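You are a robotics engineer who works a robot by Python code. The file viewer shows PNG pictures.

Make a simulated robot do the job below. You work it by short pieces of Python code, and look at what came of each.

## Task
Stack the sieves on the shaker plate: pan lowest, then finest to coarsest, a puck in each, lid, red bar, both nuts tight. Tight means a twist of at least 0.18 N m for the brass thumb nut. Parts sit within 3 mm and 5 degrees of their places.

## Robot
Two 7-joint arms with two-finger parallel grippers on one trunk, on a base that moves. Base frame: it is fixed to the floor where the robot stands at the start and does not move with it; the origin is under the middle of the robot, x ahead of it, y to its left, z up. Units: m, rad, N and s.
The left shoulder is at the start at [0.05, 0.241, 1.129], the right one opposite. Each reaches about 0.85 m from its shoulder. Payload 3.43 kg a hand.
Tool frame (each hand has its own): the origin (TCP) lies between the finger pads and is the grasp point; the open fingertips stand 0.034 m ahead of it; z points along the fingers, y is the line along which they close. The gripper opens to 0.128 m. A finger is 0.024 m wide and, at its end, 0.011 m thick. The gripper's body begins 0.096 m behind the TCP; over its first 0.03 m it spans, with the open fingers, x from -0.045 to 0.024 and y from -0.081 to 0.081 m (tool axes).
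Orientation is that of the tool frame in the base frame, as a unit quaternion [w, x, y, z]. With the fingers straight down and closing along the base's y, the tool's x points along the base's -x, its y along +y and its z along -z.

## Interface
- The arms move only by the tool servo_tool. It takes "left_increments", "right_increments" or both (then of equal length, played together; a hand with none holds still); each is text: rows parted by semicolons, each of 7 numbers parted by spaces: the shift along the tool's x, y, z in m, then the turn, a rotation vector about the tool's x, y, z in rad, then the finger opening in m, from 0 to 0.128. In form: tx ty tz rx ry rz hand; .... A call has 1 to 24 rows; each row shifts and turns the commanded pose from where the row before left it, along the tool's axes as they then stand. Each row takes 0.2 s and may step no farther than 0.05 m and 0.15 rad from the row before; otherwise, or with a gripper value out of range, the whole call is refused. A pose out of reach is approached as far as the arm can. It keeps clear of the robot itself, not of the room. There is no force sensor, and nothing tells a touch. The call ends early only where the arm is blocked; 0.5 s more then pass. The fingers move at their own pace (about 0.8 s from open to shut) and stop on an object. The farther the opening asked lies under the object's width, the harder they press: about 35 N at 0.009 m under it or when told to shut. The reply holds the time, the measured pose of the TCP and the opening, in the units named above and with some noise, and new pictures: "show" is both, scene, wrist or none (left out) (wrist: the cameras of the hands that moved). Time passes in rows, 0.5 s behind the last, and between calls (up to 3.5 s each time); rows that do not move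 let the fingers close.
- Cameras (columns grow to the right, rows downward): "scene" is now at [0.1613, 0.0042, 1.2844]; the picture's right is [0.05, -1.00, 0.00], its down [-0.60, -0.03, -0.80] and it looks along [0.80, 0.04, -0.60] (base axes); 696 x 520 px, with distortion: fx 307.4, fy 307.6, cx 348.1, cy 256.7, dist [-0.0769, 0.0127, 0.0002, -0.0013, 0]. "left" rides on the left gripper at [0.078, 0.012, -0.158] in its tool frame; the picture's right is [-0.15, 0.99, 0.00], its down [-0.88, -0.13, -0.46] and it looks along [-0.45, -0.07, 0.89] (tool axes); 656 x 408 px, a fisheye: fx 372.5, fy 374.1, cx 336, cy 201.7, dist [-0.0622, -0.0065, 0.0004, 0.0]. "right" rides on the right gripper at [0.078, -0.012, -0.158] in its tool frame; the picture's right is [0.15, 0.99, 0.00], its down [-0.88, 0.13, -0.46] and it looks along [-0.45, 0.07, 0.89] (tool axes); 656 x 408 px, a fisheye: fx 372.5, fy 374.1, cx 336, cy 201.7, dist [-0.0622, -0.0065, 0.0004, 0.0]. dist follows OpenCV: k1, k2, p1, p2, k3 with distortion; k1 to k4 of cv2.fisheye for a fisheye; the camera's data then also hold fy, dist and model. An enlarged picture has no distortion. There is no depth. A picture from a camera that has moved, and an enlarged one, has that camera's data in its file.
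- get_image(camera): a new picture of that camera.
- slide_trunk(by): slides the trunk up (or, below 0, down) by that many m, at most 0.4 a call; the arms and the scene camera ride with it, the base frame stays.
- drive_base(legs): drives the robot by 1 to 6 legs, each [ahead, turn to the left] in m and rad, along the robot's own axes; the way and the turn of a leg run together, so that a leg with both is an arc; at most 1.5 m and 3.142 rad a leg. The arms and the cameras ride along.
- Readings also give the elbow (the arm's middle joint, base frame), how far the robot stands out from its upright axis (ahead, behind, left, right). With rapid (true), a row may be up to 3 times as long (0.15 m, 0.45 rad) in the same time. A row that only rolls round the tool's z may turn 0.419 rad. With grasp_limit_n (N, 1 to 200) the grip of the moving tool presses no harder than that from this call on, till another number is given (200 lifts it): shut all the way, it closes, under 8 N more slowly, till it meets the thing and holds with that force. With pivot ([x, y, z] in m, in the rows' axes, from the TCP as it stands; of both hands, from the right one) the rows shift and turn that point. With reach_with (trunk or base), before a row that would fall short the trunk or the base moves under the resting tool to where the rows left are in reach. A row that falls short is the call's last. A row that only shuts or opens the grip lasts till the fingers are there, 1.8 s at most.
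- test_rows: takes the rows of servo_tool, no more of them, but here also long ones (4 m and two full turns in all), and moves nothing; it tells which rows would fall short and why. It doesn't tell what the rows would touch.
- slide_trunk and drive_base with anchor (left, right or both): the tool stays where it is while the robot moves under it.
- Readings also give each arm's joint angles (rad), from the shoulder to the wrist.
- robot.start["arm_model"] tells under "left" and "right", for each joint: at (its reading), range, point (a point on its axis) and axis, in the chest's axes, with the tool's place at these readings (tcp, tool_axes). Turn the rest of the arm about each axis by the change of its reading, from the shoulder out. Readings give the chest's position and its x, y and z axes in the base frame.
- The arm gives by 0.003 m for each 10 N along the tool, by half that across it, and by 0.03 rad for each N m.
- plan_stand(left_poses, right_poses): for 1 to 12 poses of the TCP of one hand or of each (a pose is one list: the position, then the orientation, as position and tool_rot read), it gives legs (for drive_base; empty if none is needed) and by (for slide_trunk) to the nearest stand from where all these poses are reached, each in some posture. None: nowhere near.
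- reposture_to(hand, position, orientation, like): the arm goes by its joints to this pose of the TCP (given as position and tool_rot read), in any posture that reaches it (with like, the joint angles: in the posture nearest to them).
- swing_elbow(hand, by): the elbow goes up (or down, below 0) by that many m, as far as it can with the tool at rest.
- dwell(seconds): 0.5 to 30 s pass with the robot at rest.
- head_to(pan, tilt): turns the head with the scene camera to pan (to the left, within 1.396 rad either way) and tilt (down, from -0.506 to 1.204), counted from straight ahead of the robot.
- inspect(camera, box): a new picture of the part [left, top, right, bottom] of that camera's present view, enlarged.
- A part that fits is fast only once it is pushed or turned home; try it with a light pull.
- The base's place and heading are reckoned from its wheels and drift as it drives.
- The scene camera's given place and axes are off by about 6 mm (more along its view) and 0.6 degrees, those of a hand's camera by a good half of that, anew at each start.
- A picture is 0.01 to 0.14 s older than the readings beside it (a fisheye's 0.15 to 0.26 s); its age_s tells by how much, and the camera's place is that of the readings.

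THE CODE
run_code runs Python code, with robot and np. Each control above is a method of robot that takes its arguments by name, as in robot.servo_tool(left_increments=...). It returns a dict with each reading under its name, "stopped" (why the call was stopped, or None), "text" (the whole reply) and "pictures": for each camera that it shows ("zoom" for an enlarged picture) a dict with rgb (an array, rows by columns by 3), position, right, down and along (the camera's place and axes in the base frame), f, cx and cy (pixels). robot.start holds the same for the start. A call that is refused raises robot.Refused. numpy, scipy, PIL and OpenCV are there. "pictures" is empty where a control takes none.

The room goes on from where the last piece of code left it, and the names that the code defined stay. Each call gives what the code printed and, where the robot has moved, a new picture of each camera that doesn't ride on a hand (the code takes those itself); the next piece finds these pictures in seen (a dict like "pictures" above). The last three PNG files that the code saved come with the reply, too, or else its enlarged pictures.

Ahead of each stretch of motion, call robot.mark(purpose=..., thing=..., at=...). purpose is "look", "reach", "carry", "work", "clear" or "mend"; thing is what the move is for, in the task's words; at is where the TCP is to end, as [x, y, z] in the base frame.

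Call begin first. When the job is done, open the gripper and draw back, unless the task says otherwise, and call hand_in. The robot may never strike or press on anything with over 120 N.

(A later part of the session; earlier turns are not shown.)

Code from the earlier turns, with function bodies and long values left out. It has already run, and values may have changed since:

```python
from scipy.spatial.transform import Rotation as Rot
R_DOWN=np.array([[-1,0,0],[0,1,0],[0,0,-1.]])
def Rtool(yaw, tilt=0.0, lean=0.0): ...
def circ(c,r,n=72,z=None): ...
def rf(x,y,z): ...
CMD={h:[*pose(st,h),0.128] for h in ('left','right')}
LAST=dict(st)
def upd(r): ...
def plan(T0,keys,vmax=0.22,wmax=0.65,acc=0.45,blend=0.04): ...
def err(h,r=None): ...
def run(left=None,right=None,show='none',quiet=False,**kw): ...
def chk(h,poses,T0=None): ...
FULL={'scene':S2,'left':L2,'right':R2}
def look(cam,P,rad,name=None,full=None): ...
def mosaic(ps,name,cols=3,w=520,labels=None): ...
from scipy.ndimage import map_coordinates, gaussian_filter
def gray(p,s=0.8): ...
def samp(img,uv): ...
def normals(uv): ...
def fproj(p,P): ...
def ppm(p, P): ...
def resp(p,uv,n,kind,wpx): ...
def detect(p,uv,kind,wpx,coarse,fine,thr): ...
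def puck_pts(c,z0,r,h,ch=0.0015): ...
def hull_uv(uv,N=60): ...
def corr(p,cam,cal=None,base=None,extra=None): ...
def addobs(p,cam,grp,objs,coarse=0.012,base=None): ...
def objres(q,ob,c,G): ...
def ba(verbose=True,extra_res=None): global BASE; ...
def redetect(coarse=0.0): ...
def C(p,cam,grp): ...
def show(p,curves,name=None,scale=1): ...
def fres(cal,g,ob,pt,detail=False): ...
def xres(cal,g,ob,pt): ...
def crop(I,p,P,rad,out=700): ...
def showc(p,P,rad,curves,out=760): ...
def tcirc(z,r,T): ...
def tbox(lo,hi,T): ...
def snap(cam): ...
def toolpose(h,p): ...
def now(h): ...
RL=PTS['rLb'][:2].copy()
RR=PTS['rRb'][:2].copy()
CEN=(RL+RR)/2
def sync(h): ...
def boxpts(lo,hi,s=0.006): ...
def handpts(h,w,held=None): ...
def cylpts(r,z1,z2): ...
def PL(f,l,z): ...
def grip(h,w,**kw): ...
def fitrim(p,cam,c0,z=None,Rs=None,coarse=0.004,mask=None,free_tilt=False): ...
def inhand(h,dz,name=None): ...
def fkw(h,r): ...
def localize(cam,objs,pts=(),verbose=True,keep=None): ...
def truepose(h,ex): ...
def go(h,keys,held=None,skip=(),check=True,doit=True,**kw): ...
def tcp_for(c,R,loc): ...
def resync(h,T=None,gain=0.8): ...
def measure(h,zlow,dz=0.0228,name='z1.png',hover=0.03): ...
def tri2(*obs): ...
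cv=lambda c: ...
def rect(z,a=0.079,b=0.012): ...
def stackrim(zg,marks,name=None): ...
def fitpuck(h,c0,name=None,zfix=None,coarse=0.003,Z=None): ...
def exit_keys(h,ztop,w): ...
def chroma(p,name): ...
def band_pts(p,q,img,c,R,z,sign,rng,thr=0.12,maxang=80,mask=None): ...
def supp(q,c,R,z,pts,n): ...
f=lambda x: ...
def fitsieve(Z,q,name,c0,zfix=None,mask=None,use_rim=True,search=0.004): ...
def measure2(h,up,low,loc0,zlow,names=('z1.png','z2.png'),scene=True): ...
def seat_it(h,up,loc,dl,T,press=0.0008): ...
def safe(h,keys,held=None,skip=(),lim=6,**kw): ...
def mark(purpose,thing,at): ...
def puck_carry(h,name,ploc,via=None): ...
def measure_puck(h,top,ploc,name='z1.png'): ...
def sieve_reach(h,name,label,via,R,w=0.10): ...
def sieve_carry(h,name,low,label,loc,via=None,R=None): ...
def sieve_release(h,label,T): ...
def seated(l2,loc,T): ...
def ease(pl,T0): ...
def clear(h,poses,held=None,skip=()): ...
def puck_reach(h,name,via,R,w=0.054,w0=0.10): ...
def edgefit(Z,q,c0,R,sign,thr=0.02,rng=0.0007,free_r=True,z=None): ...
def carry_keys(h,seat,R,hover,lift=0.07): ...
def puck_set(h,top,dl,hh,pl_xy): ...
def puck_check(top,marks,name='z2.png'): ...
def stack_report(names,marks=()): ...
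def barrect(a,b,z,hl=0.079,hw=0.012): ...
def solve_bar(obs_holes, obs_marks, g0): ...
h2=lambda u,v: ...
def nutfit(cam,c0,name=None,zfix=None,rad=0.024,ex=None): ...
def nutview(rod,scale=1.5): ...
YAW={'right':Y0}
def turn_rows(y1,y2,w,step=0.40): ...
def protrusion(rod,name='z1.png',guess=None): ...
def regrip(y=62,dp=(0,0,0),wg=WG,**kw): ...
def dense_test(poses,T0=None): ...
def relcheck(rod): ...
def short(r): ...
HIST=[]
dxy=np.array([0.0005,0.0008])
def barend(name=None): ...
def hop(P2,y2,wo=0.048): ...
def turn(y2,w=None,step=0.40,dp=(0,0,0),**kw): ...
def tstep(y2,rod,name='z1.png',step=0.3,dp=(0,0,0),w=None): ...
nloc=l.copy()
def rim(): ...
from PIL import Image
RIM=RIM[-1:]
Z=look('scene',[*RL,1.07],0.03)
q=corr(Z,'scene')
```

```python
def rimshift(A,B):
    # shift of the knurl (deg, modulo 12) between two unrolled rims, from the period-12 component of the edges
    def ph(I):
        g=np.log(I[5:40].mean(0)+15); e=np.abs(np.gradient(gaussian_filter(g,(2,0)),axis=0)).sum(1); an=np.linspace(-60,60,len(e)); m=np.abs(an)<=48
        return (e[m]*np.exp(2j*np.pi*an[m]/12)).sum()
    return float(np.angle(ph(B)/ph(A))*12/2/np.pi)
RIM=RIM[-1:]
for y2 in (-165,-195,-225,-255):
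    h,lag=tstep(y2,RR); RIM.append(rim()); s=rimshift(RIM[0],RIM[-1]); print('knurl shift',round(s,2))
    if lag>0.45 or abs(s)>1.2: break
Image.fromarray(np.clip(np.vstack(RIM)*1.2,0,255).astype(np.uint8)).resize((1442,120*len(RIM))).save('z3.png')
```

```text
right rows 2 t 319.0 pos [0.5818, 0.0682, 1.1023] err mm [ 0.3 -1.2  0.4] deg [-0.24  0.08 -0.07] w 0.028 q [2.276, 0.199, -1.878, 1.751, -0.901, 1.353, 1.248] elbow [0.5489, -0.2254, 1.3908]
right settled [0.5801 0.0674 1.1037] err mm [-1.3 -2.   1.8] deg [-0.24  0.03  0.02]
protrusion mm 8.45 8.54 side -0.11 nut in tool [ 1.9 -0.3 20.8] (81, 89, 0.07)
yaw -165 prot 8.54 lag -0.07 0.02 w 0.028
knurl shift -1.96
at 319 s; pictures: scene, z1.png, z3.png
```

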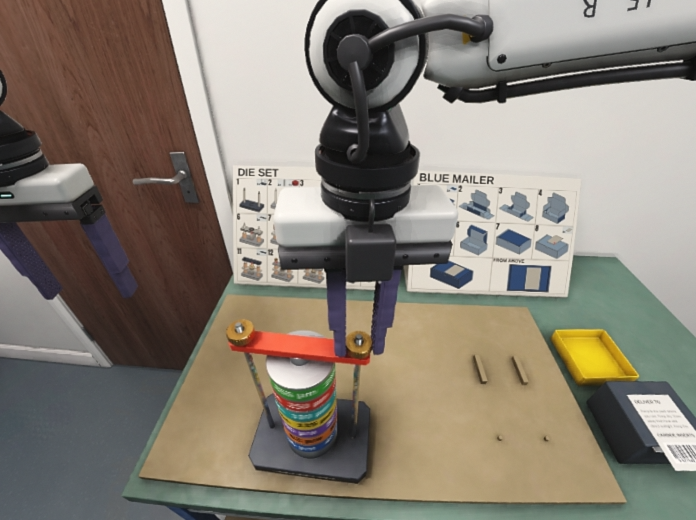

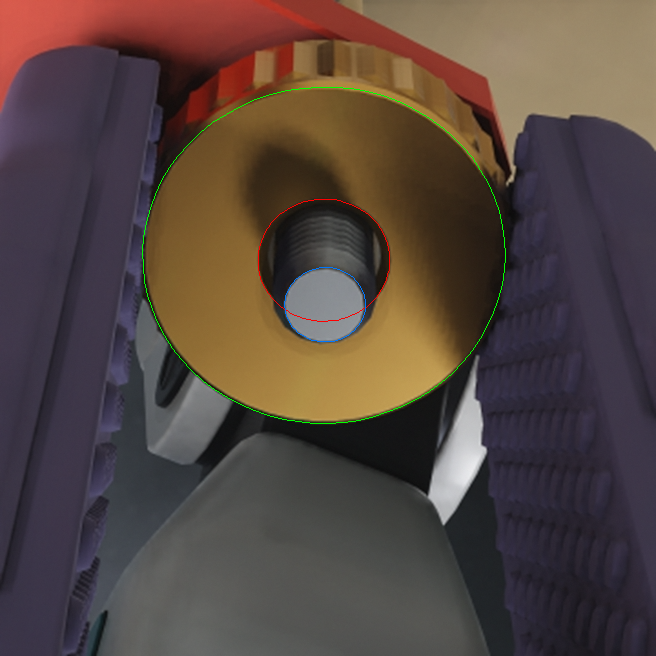

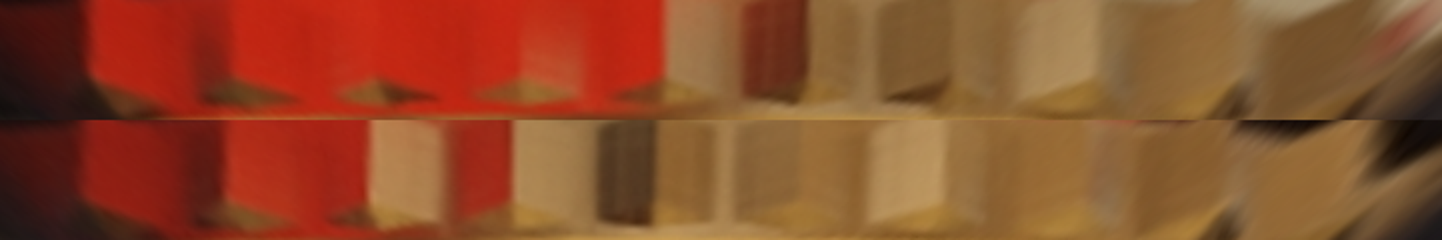

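```python
for y2 in (-195,-225):
    h,lag=tstep(y2,RR); RIM.append(rim()); s=rimshift(RIM[-2],RIM[-1]); print('knurl shift',round(s,2))
    if lag>0.45 or abs(s)>2.5: break
Image.fromarray(np.clip(np.vstack(RIM)*1.2,0,255).astype(np.uint8)).resize((1442,120*len(RIM))).save('z3.png')
```

```text
right rows 2 t 319.8 pos [0.5829, 0.0694, 1.1037] err mm [1.4 0.  1.8] deg [-0.13 -0.1  -0.29] w 0.028 q [2.37, 0.166, -1.979, 1.747, -0.799, 1.279, 1.703] elbow [0.5284, -0.2195, 1.414]
right settled [0.5812 0.0687 1.1038] err mm [-0.2 -0.7  1.9] deg [-0.21 -0.08 -0.42]
protrusion mm 8.4 8.59 side -0.02 nut in tool [ 1.  -0.3 20.8] (77, 97, 0.16)
yaw -195 prot 8.59 lag -0.29 -0.42 w 0.028
knurl shift 0.6
right rows 2 t 321.2 pos [0.5837, 0.068, 1.1033] err mm [ 2.2 -1.4  1.4] deg [-0.15 -0.06  0.23] w 0.028 q [2.452, 0.129, -2.068, 1.747, -0.705, 1.218, 2.147] elbow [0.51, -0.2078, 1.427]
right settled [0.5809 0.068  1.1035] err mm [-0.6 -1.3  1.6] deg [-0.14  0.05  0.19]
protrusion mm 7.8 8.32 side -0.02 nut in tool [ 0.6 -0.3 20.8] (79, 91, 0.14)
yaw -225 prot 8.32 lag 0.23 0.19 w 0.028
knurl shift 3.49
at 321 s; pictures: scene, z1.png, z3.png
```

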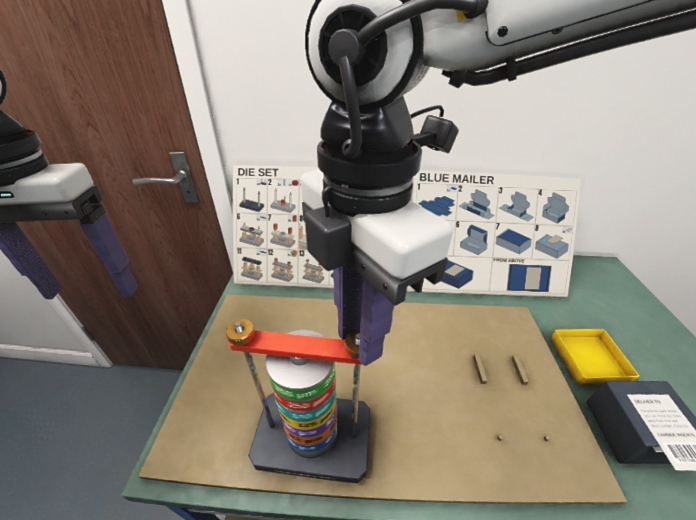

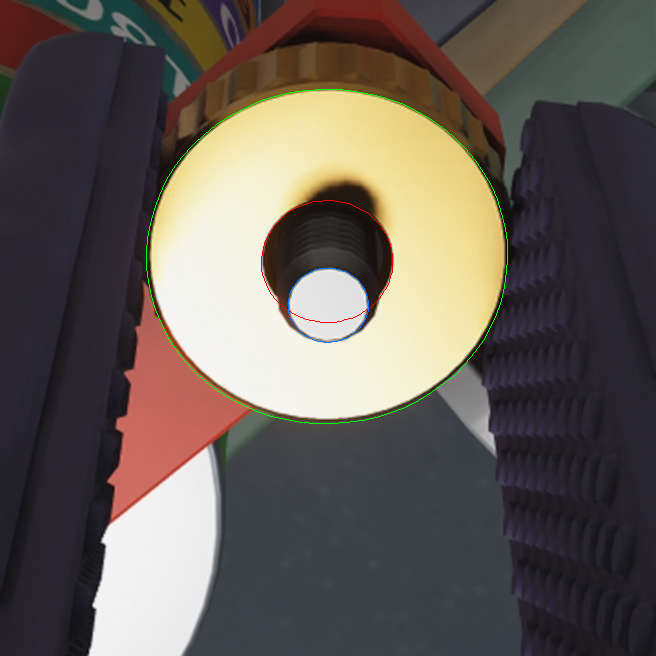

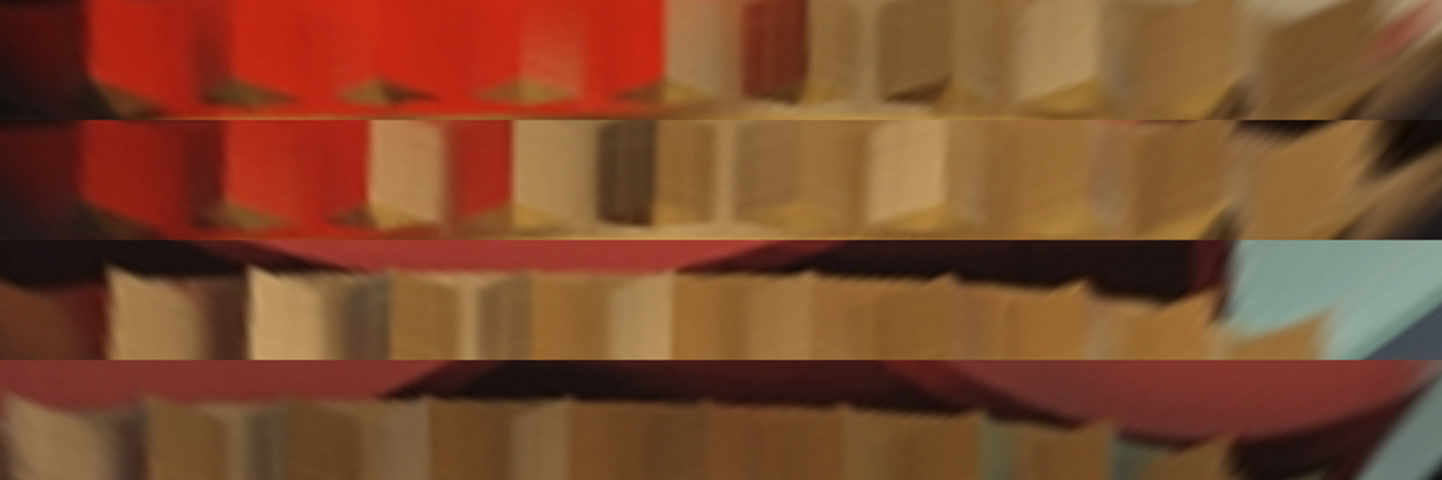

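```python
def nutpose():
    T=toolpose('right',snap('right')); c=T[0]+T[1]@nloc
    for it in range(3): c,i,I=nutfit('right',c)
    l=T[1].T@(c-T[0]); print('nut in tool',(l*1000).round(2),i); return l
nloc=nutpose(); nloc=nutpose()
h,l,T=protrusion(RR,'z1.png')
Z=look('scene',[*RR,1.07],0.03); q=corr(Z,'scene'); show(q,[],'z2.png',1.2)
```

```text
nut in tool [-0.37 -0.16 23.81] (74, 100, 0.03)
nut in tool [-0.37 -0.16 23.82] (73, 100, 0.03)
right settled [0.5809 0.068  1.1035] err mm [-0.6 -1.3  1.6] deg [-0.14  0.05  0.19]
protrusion mm 8.45 8.87 side -0.02 nut in tool [-0.4 -0.2 23.8] (73, 100, 0.02)
at 321 s; pictures: z1.png, z2.png
```

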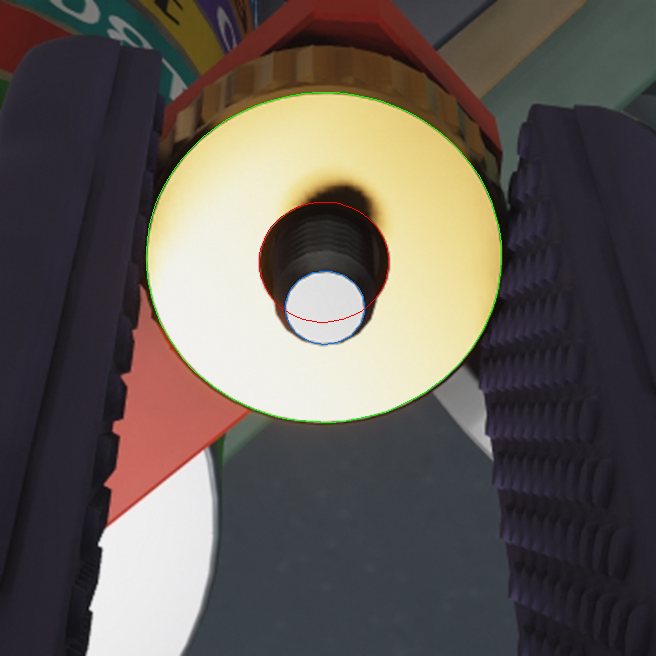

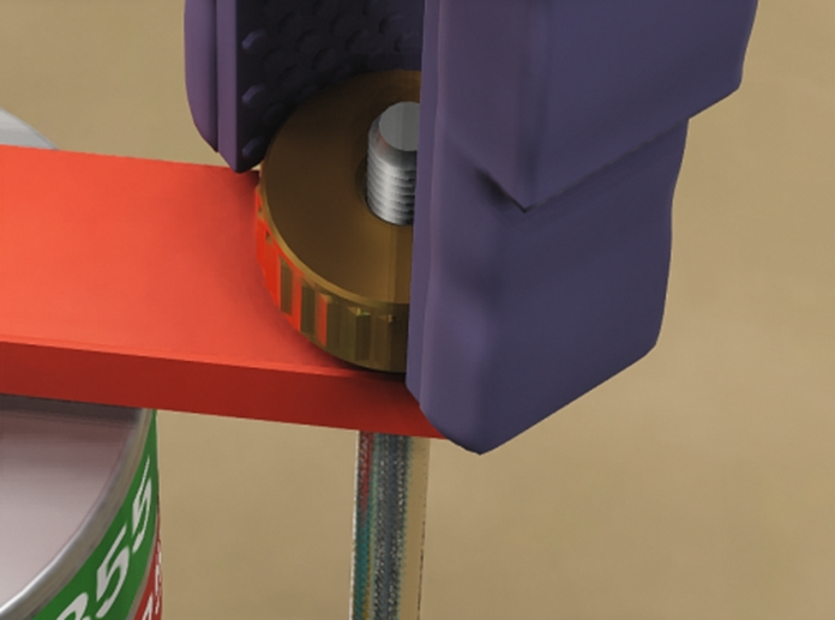

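```python
RIM=[rim()]
r=run(right=[(CMD['right'][0],CMD['right'][1],0.018)])
def tt(y2,rod):
    global nloc
    r=turn(y2); short(r); e1=err('right')[1][2]; nloc=nutpose(); T=toolpose('right',FULL['right'])
    e2=np.degrees(Rot.from_matrix(T[1]@CMD['right'][1].T).as_rotvec())[2]
    RIM.append(rim()); s=rimshift(RIM[-2],RIM[-1]); print('>>> yaw',y2,'lag',round(e1,2),round(e2,2),'knurl shift',round(s,2),'w',r['right_width']); return s,(e1+e2)/2
for y2 in (-230,-235,-240):
    tt(y2,RR)
Image.fromarray(np.clip(np.vstack(RIM)*1.6,0,255).astype(np.uint8)).resize((1442,120*len(RIM))).save('z3.png')
h,l,T=protrusion(RR,'z1.png')
```

```text
right rows 1 t 321.8 pos [0.5836, 0.0681, 1.1033] err mm [ 2.1 -1.3  1.4] deg [-0.15 -0.06 -0.03] w 0.0282 q [2.454, 0.126, -2.068, 1.747, -0.703, 1.218, 2.152] elbow [0.511, -0.2069, 1.4307]
right rows 1 t 322.4 pos [0.582, 0.0701, 1.1042] err mm [0.5 0.7 2.3] deg [-0.2  -0.16  0.31] w 0.0282 q [2.468, 0.117, -2.082, 1.749, -0.688, 1.208, 2.224] elbow [0.509, -0.2054, 1.4348]
nut in tool [-0.   -0.26 23.99] (74, 100, 0.02)
>>> yaw -230 lag 0.31 0.26 knurl shift -2.15 w 0.0282
right rows 1 t 322.8 pos [0.5819, 0.0701, 1.104] err mm [0.4 0.7 2.1] deg [-0.21 -0.15  0.33] w 0.0282 q [2.482, 0.11, -2.1, 1.751, -0.668, 1.194, 2.297] elbow [0.5042, -0.2037, 1.434]
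nut in tool [ 0.61 -0.2  23.78] (73, 100, 0.03)
>>> yaw -235 lag 0.33 0.25 knurl shift -3.93 w 0.0282
right rows 1 t 323.4 pos [0.5821, 0.0699, 1.1038] err mm [0.6 0.5 1.9] deg [-0.26  0.02  0.41] w 0.0282 q [2.494, 0.099, -2.115, 1.747, -0.648, 1.187, 2.367] elbow [0.5003, -0.2017, 1.4363]
nut in tool [ 0.55 -0.14 23.53] (72, 100, 0.02)
>>> yaw -240 lag 0.41 0.3 knurl shift -5.11 w 0.0282
right settled [0.5799 0.0691 1.1049] err mm [-1.6 -0.3  3. ] deg [-0.33 -0.09  0.3 ]
protrusion mm 8.4 8.87 side -0.03 nut in tool [ 0.5 -0.1 23.5] (72, 100, 0.02)
at 323 s; pictures: scene, z3.png, z1.png
```

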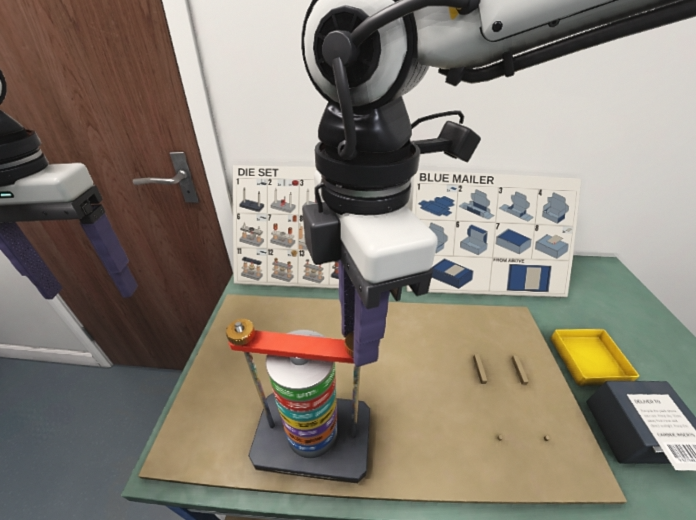

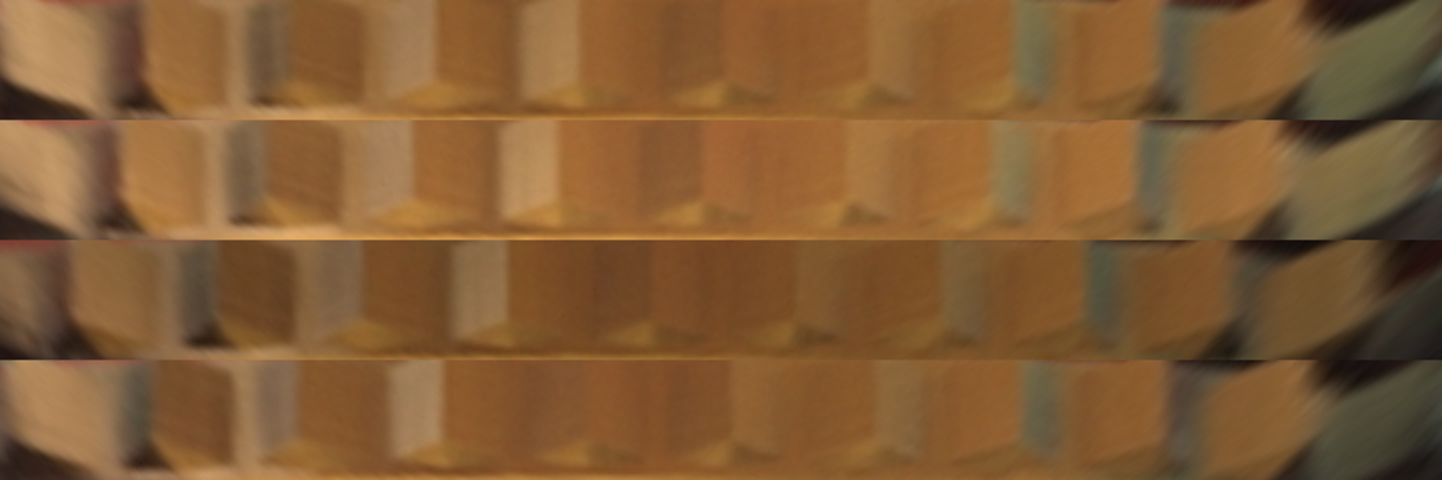

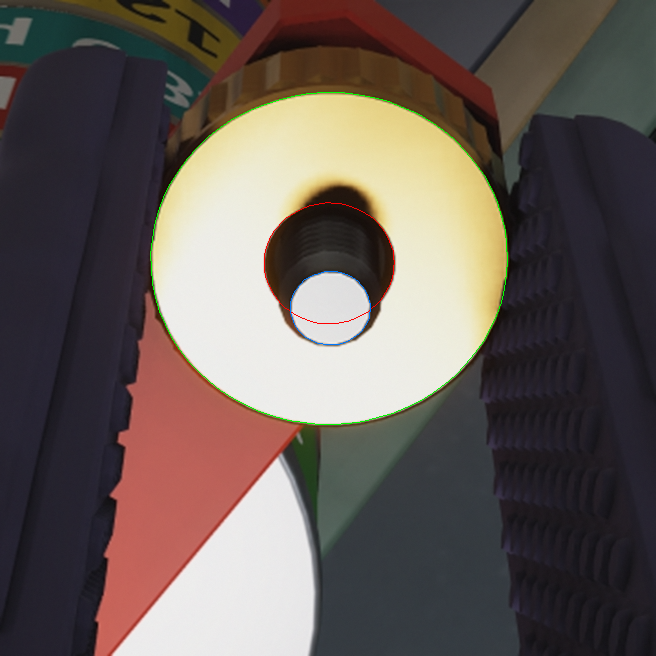

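```python
print('held',err('right')[1], LAST['right_joint angles'])
mark('reach','brass thumb nut',[0.5697,0.2008,1.1015])
P1=CMD['right'][0].copy(); y1=YAW['right']; wo=0.048
run(right=[(P1,CMD['right'][1],wo)]); now('right')
P2=np.array([0.5697,0.2008,1.1015]); y2=40
keys=[dict(p=[*P1[:2],1.14],R=Rtool(y1+30),w=wo,b=0.012),dict(p=[*((P1[:2]+P2[:2])/2),1.144],R=Rtool((y1+y2)/2+5),b=0.02),dict(p=[*P2[:2],1.14],R=Rtool(y2),b=0.012),dict(p=P2,v=0.08)]
pl=ease(plan(CMD['right'],keys),CMD['right']); print(len(pl)); print(chk('right',pl))
for p,R,w in pl: print(p, round(float(Rot.from_matrix(R@R_DOWN.T).as_euler('zyx',degrees=True)[0]),1))
```

```text
held [-0.2557  0.0153  0.4108] [2.494, 0.099, -2.115, 1.747, -0.648, 1.187, 2.367]
right rows 1 t 324.2 pos [0.5824, 0.0688, 1.1026] err mm [ 0.9 -0.6  0.7] deg [-0.31 -0.08 -0.26] w 0.048 q [2.496, 0.099, -2.117, 1.749, -0.648, 1.183, 2.375] elbow [0.5004, -0.2024, 1.439]
right settled [0.5797 0.0703 1.1027] err mm [-1.8  0.9  0.8] deg [-0.24 -0.07 -0.22]
44
every row is in reach
[0.5815 0.0694 1.1038] 121.5
[0.5815 0.0694 1.1096] 126.1
[0.5815 0.0694 1.1187] 133.2
[0.5815 0.0694 1.1282] 140.7
[0.5815 0.0694 1.1376] 148.1
[0.5812 0.0725 1.1402] 155.6
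[0.5808 0.0768 1.1405] 163.0
[0.5804 0.0811 1.1407] 170.4
[0.58   0.0853 1.141 ] 177.9
[0.5797 0.0896 1.1412] -174.7
[0.5793 0.0938 1.1415] -167.2
[0.5789 0.0981 1.1417] -159.8
[0.5785 0.1023 1.142 ] -152.3
[0.5781 0.1066 1.1423] -144.9
[0.5778 0.1108 1.1425] -137.4
[0.5774 0.1151 1.1428] -130.0
[0.577  0.1193 1.143 ] -122.6
[0.5766 0.1236 1.1433] -115.1
[0.5762 0.1278 1.1436] -107.7
[0.5759 0.1321 1.1438] -100.2
[0.5755 0.1362 1.1439] -92.8
[0.5752 0.1398 1.1437] -85.3
[0.5748 0.1434 1.1435] -77.9
[0.5745 0.147  1.1433] -70.5
[0.5742 0.1507 1.1431] -63.0
[0.5739 0.1543 1.1428] -55.6
[0.5735 0.1579 1.1426] -48.1
[0.5732 0.1615 1.1424] -40.7
[0.5729 0.1652 1.1422] -33.2
[0.5726 0.1688 1.1419] -25.8
[0.5722 0.1724 1.1417] -18.3
[0.5719 0.176  1.1415] -10.9
[0.5716 0.1796 1.1413] -3.5
[0.5713 0.1833 1.1411] 4.0
[0.5709 0.1869 1.1408] 11.4
[0.5706 0.1905 1.1406] 18.9
[0.5703 0.1941 1.1404] 26.3
[0.57   0.1977 1.1402] 33.7
[0.5698 0.2002 1.1393] 38.9
[0.5697 0.2008 1.1264] 40.0
[0.5697 0.2008 1.1104] 40.0
[0.5697 0.2008 1.1033] 40.0
[0.5697 0.2008 1.1018] 40.0
[0.5697 0.2008 1.1015] 40.0
at 324 s; pictures: scene
```

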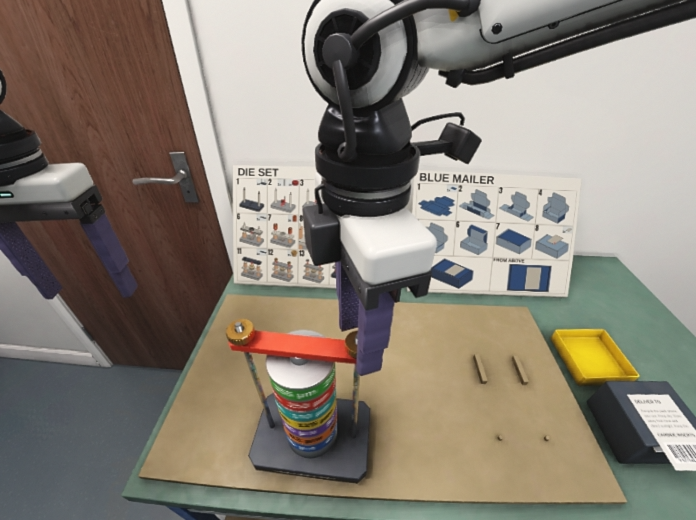

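```python
y2=10
keys=[dict(p=[*P1[:2],1.138],R=Rtool(y1+30),w=wo,b=0.012),dict(p=[*((P1[:2]+P2[:2])/2),1.14],R=Rtool((y1+y2)/2+5),b=0.02),dict(p=[*P2[:2],1.137],R=Rtool(y2-10),b=0.012),dict(p=P2,R=Rtool(y2),v=0.08)]
pl=ease(plan(CMD['right'],keys),CMD['right']); tx=chk('right',pl); print(len(pl),tx); assert tx.startswith('every')
r=run(right=pl[:24]); short(r)
r=run(right=pl[24:]); short(r); YAW['right']=y2
nloc=np.array([0,0,0.023]); nloc=nutpose()
h,l,T=protrusion(RL,'z1.png')
```

```text
41 every row is in reach
right rows 24 t 329.4 pos [0.5758, 0.1557, 1.1388] err mm [ 2.1 -0.5 -0.2] deg [-0.09  0.07 -0.05] w 0.048 q [2.077, -0.049, -1.573, 1.398, -1.066, 1.63, -0.234] elbow [0.568, -0.1405, 1.3464]
right rows 17 t 333.0 pos [0.5719, 0.2008, 1.1] err mm [ 2.2  0.  -1.5] deg [-0.44 -0.27 -0.36] w 0.048 q [1.89, -0.197, -1.471, 1.276, -1.283, 1.698, -1.66] elbow [0.5757, -0.0943, 1.2969]
nut in tool [ 1.82 -0.25 20.38] (81, 90, 0.04)
right settled [0.5704 0.2014 1.1014] err mm [ 0.7  0.6 -0.1] deg [-0.41 -0.21 -0.24]
protrusion mm 8.2 8.29 side 0.0 nut in tool [ 1.8 -0.2 20.4] (80, 90, 0.04)
at 333 s; pictures: scene, z1.png
```

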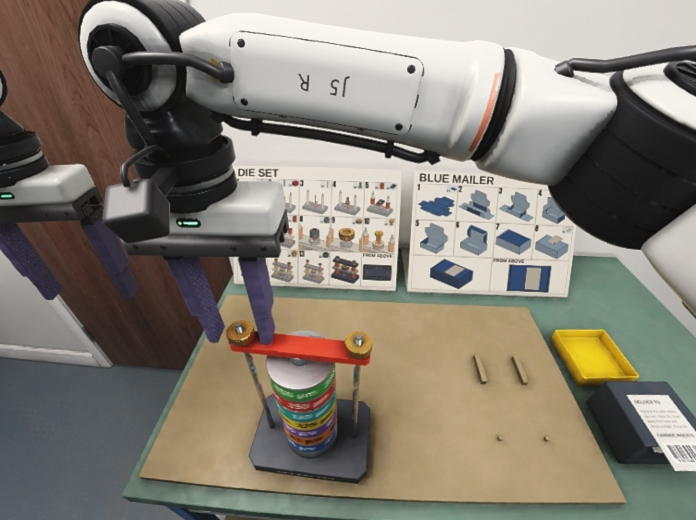

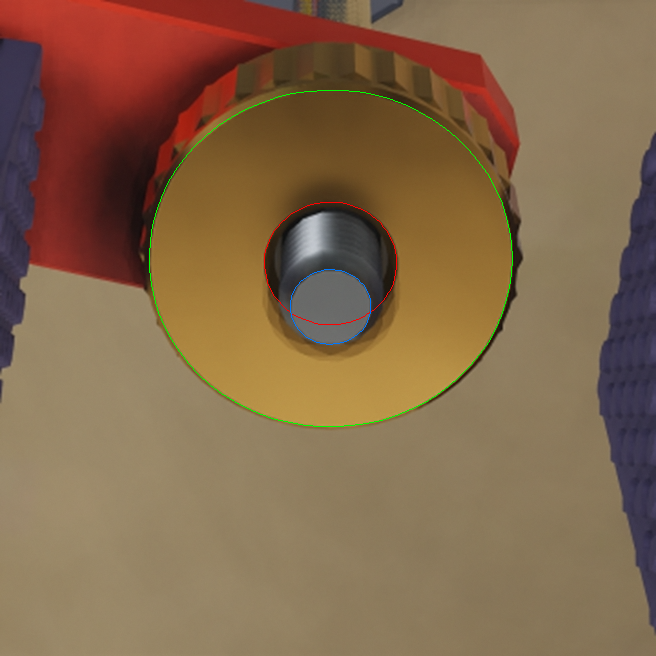

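```python
CMD_p=CMD['right'][0]+T[1]@np.array([0.0005,0,0]); CMD_p[2]=1.1018
mark('work','brass thumb nut',CMD_p.tolist())
r=run(right=[(CMD_p,CMD['right'][1],0.018)]); short(r)
print(chk('right',turn_rows(10,-255,0.018,0.4)))
nloc=nutpose(); RIM=[rim()]
for y2 in (-20,-50,-80,-110,-140,-170,-200):
    s,lag=tt(y2,RL)
    if abs(s)>2.5 or lag>0.45: break
Image.fromarray(np.clip(np.vstack(RIM)*1.4,0,255).astype(np.uint8)).resize((1442,120*len(RIM))).save('z3.png')
h,l,T=protrusion(RL,'z1.png')
```

```text
right rows 1 t 334.0 pos [0.5698, 0.202, 1.1012] err mm [ 0.6  1.3 -0.6] deg [-0.33 -0.14 -0.24] w 0.0279 q [1.89, -0.197, -1.471, 1.279, -1.283, 1.698, -1.658] elbow [0.5757, -0.0943, 1.2969]
every row is in reach
nut in tool [ 1.   -0.22 19.82] (79, 94, 0.05)
right rows 2 t 334.8 pos [0.5699, 0.2019, 1.1011] err mm [ 0.7  1.2 -0.7] deg [-0.32  0.17  0.08] w 0.0279 q [1.936, -0.192, -1.52, 1.278, -1.22, 1.656, -1.154] elbow [0.571, -0.098, 1.3054]
nut in tool [ 1.25 -0.26 19.07] (80, 97, 0.04)
>>> yaw -20 lag 0.08 -0.1 knurl shift -0.04 w 0.0279
right rows 2 t 336.2 pos [0.5699, 0.2018, 1.101] err mm [ 0.7  1.1 -0.8] deg [-0.05 -0.1  -0.05] w 0.0279 q [1.97, -0.19, -1.56, 1.279, -1.176, 1.623, -0.641] elbow [0.5673, -0.0979, 1.3143]
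nut in tool [ 1.08 -0.2  19.61] (73, 93, 0.04)
>>> yaw -50 lag -0.05 0.01 knurl shift -0.92 w 0.0279
right rows 2 t 337.0 pos [0.5699, 0.2018, 1.1009] err mm [ 0.7  1.1 -0.9] deg [-0.18  0.15  0.3 ] w 0.0279 q [2.007, -0.192, -1.604, 1.278, -1.124, 1.588, -0.138] elbow [0.5656, -0.1014, 1.3248]
nut in tool [ 1.   -0.18 19.87] (66, 97, 0.04)
>>> yaw -80 lag 0.3 0.17 knurl shift 0.47 w 0.0279
right rows 2 t 337.7 pos [0.5699, 0.2018, 1.101] err mm [ 0.7  1.1 -0.8] deg [-0.1   0.35  0.05] w 0.0279 q [2.059, -0.195, -1.672, 1.279, -1.051, 1.534, 0.36] elbow [0.5619, -0.0962, 1.335]
nut in tool [ 0.91 -0.17 20.4 ] (72, 95, 0.03)
>>> yaw -110 lag 0.05 0.06 knurl shift 0.94 w 0.0279
right rows 2 t 338.4 pos [0.5699, 0.2018, 1.1009] err mm [ 0.7  1.1 -0.9] deg [-0.05  0.47  0.13] w 0.0279 q [2.107, -0.199, -1.726, 1.283, -0.984, 1.491, 0.857] elbow [0.5508, -0.0989, 1.351]
nut in tool [ 0.79 -0.17 20.41] (80, 95, 0.02)
>>> yaw -140 lag 0.13 0.11 knurl shift -1.64 w 0.0279
right rows 2 t 339.1 pos [0.5712, 0.2003, 1.1021] err mm [ 2.  -0.4  0.3] deg [-0.01  0.11  0.21] w 0.028 q [2.164, -0.209, -1.789, 1.283, -0.911, 1.445, 1.347] elbow [0.5412, -0.0966, 1.3651]
nut in tool [ 0.43 -0.1  20.95] (76, 91, 0.04)
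>>> yaw -170 lag 0.21 0.22 knurl shift -4.43 w 0.028
right settled [0.5707 0.1996 1.1013] err mm [ 1.5 -1.1 -0.5] deg [ 0.01 -0.01  0.22]
protrusion mm 8.7 8.8 side -0.02 nut in tool [ 0.4 -0.1 21. ] (77, 90, 0.03)
at 339 s; pictures: scene, z3.png, z1.png
```

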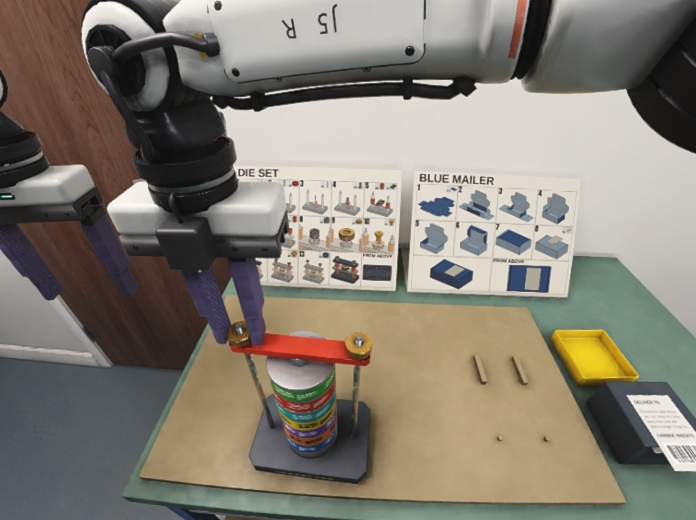

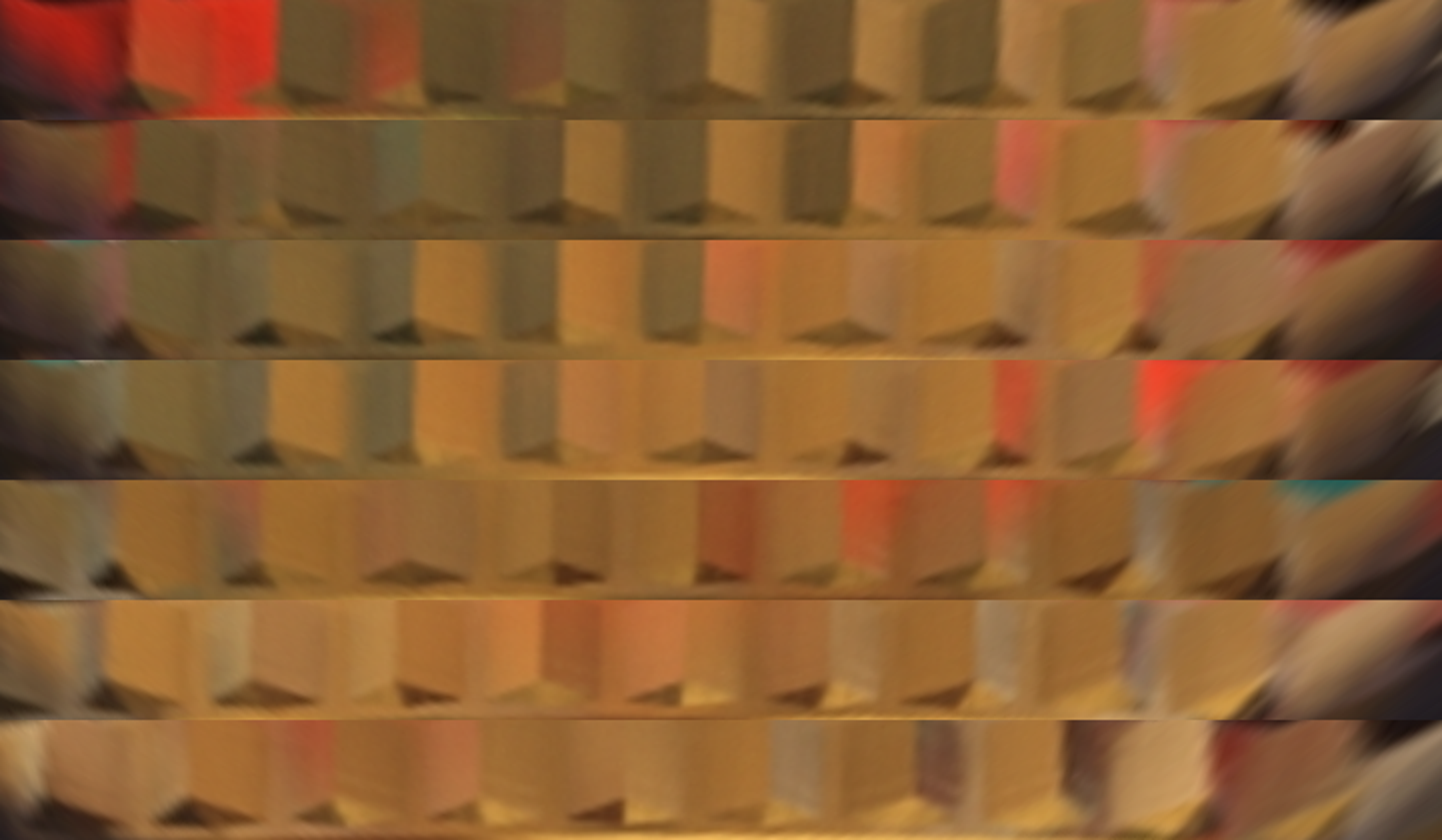

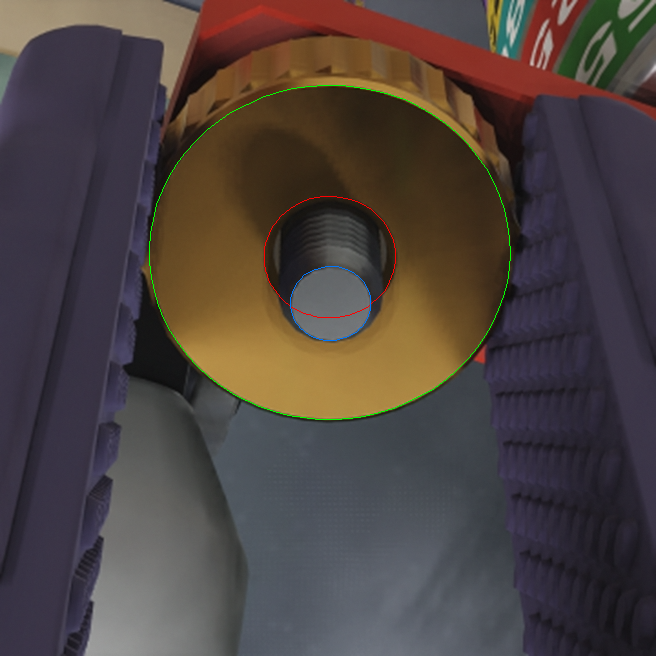

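```python
stack_report(['blue','orange','purple','yellow','teal','red','green'])
snap('scene')
Z=look('scene',[*CEN,0.96],0.16); q=corr(Z,'scene')
show(q,[barrect(RL+dxy,RR+dxy,1.0628),circ([*RL,0.84],0.004),circ([*RR,0.84],0.004)],'z1.png',2)
```

```text
blue off axis mm [0.  0.5] (98, 100, 0, 0.05)
orange off axis mm [0.4 0.4] (99, 100, 0, 0.08)
purple off axis mm [0.7 0.3] (92, 95, 0, 0.07)
yellow off axis mm [0.  0.3] (97, 100, 0, 0.13)
teal off axis mm [-0.6  0.5] (95, 100, 0, 0.06)
red off axis mm [0.4 0.6] (100, 100, 0, 0.04)
green off axis mm [0.5 0.6] (91, 100, 0, 0.06)
at 339 s; pictures: z1.png
```

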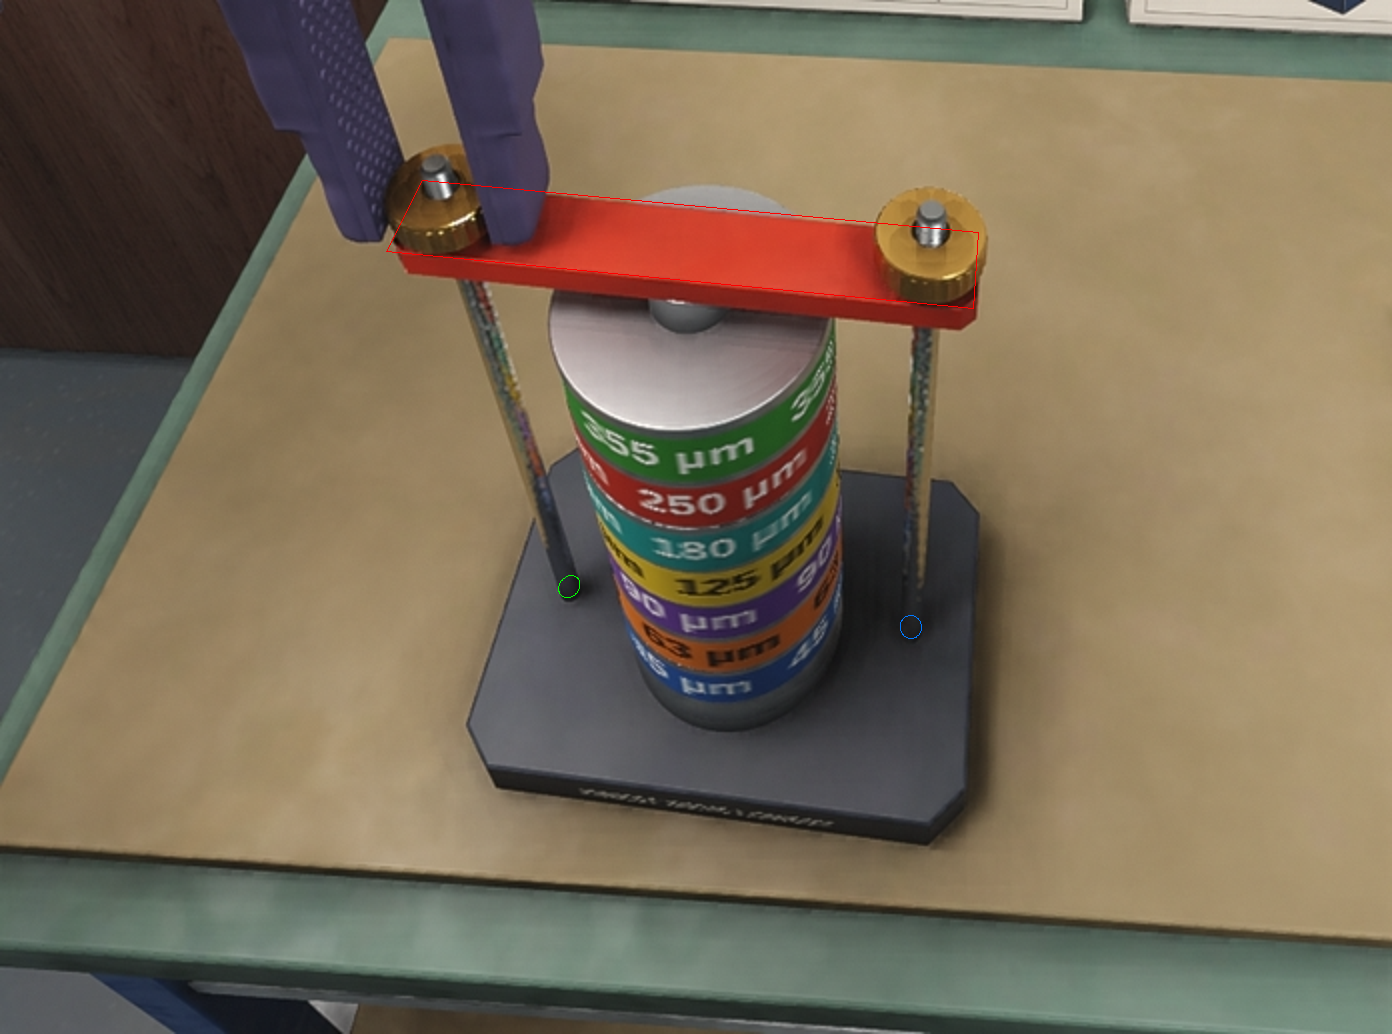

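```python
RIM=RIM[-1:]
for y2 in (-187,-192,-197,-202,-207):
    s,lag=tt(y2,RL)
    if y2<-190 and s<-4.5: break
Image.fromarray(np.clip(np.vstack(RIM)*1.4,0,255).astype(np.uint8)).resize((1442,120*len(RIM))).save('z3.png')
h,l,T=protrusion(RL,'z1.png')
```

```text
right rows 1 t 340.0 pos [0.5695, 0.2023, 1.1018] err mm [0.3 1.6 0. ] deg [0.01 0.23 0.12] w 0.0281 q [2.215, -0.218, -1.845, 1.283, -0.836, 1.408, 1.611] elbow [0.534, -0.0948, 1.3746]
nut in tool [ 0.71 -0.14 22.02] (72, 92, 0.03)
>>> yaw -187 lag 0.12 0.09 knurl shift 0.65 w 0.0281
right rows 1 t 340.5 pos [0.5697, 0.2023, 1.102] err mm [0.5 1.6 0.2] deg [-0.2   0.25  0.41] w 0.0281 q [2.224, -0.223, -1.857, 1.278, -0.82, 1.405, 1.686] elbow [0.5332, -0.0931, 1.3746]
nut in tool [ 0.76 -0.15 21.95] (72, 93, 0.03)
>>> yaw -192 lag 0.41 0.33 knurl shift -1.04 w 0.0281
right rows 1 t 341.0 pos [0.57, 0.2022, 1.1021] err mm [0.8 1.5 0.3] deg [0.07 0.45 0.2 ] w 0.028 q [2.234, -0.225, -1.869, 1.278, -0.805, 1.396, 1.766] elbow [0.5274, -0.0923, 1.3787]
nut in tool [ 0.48 -0.14 22.12] (72, 95, 0.01)
>>> yaw -197 lag 0.2 0.21 knurl shift -4.47 w 0.028
right rows 1 t 341.5 pos [0.571, 0.2008, 1.102] err mm [1.8 0.1 0.2] deg [0.04 0.22 0.68] w 0.0283 q [2.244, -0.229, -1.88, 1.278, -0.791, 1.389, 1.84] elbow [0.5234, -0.0961, 1.3772]
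nut in tool [ 0.35 -0.16 22.15] (69, 99, 0.01)
>>> yaw -202 lag 0.68 0.61 knurl shift -4.49 w 0.0283
right rows 1 t 342.1 pos [0.5705, 0.2009, 1.1021] err mm [1.3 0.2 0.3] deg [0.05 0.22 0.18] w 0.028 q [2.225, -0.22, -1.854, 1.279, -0.82, 1.405, 1.951] elbow [0.5332, -0.0982, 1.3755]
nut in tool [ 0.79 -0.23 22.22] (70, 100, 0.01)
>>> yaw -207 lag 0.18 0.11 knurl shift 1.55 w 0.028
right settled [0.5678 0.2006 1.1028] err mm [-1.4 -0.1  1. ] deg [0.2  0.18 0.11]
protrusion mm 8.4 8.78 side 0.02 nut in tool [ 0.8 -0.2 22.2] (69, 100, 0.01)
at 342 s; pictures: scene, z3.png, z1.png
```

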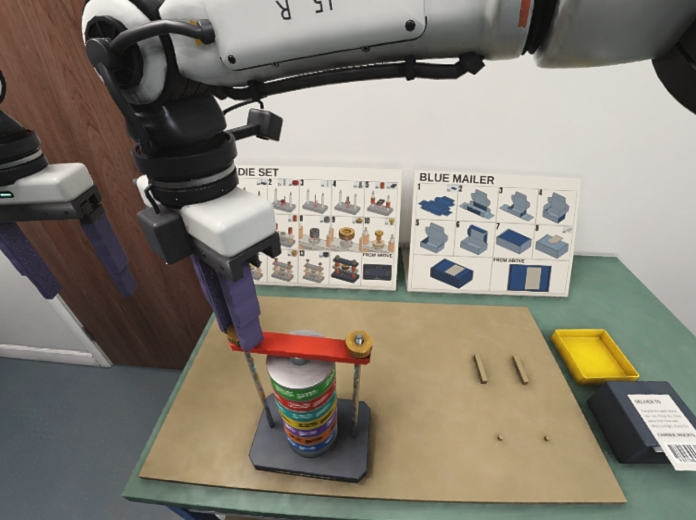

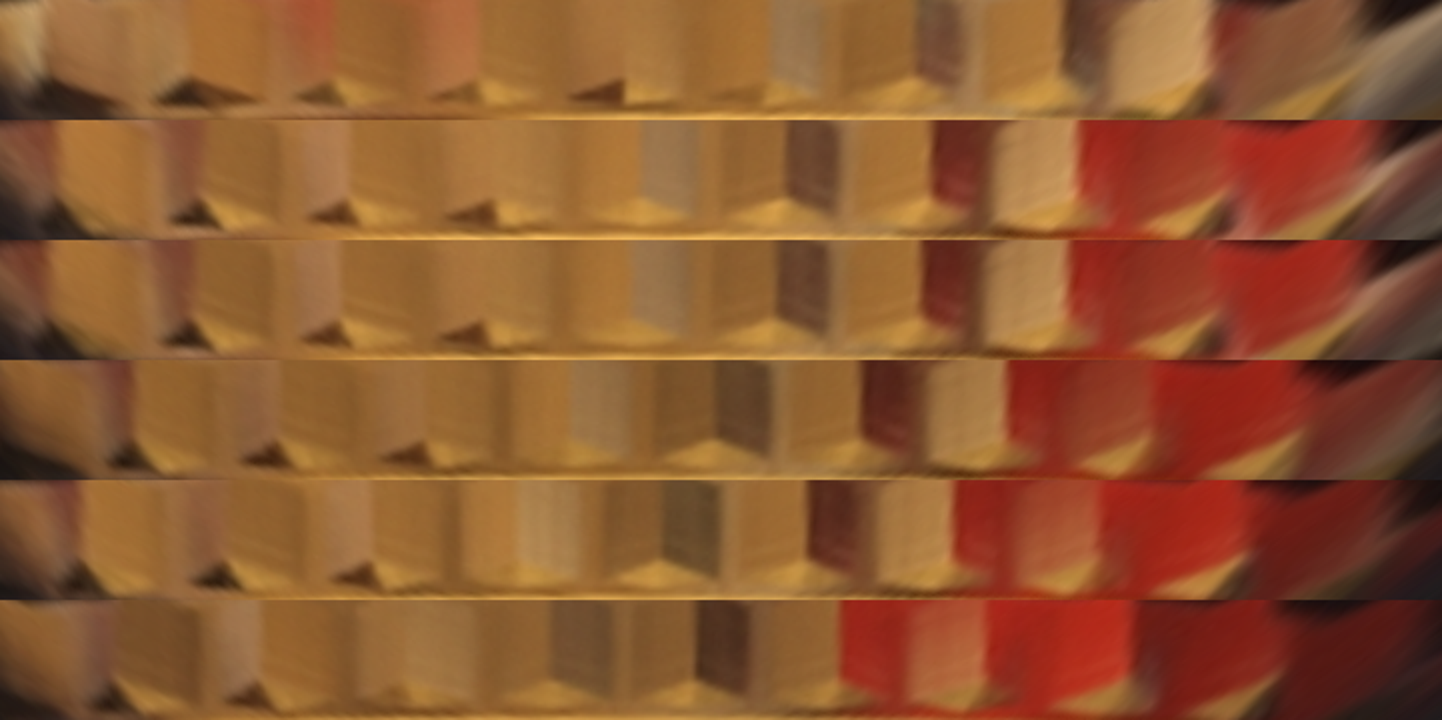

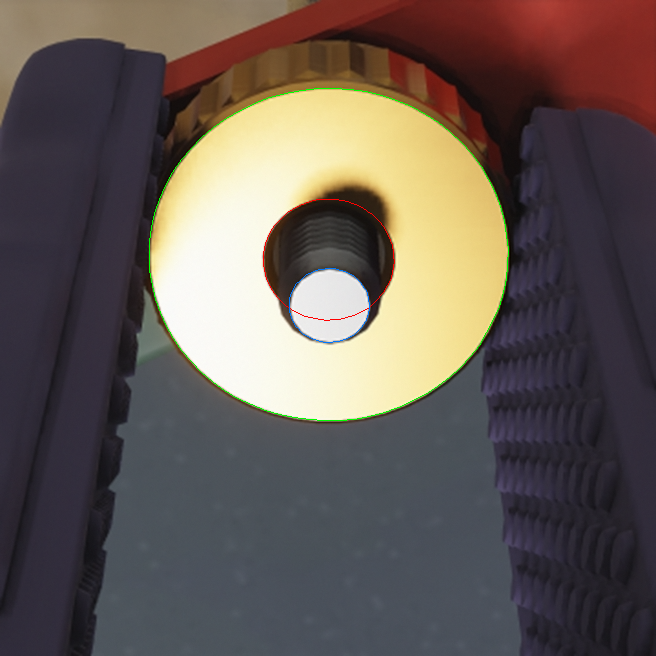

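```python
r=turn(-238,step=0.1); short(r); print('lag',err('right')[1][2])
nloc=nutpose(); RIM.append(rim()); print(rimshift(RIM[-2],RIM[-1]))
h,l,T=protrusion(RL,'z1.png')
Image.fromarray(np.clip(np.vstack(RIM[-3:])*1.4,0,255).astype(np.uint8)).resize((1442,120*3)).save('z3.png')
```

```text
right rows 6 t 344.0 pos [0.5711, 0.2011, 1.1004] err mm [ 1.9  0.4 -1.4] deg [ 0.04 -0.16  0.36] w 0.0282 q [2.248, -0.229, -1.88, 1.283, -0.792, 1.384, 2.478] elbow [0.5286, -0.0956, 1.3808]
lag 0.3583278727038409
nut in tool [ 0.79 -0.18 22.14] (75, 100, 0.03)
4.63037507248229
right settled [0.5681 0.2008 1.1024] err mm [-1.1  0.   0.6] deg [-0.01 -0.08  0.33]
protrusion mm 8.45 8.83 side -0.0 nut in tool [ 0.8 -0.2 22.1] (74, 100, 0.03)
at 344 s; pictures: scene, z1.png, z3.png
```

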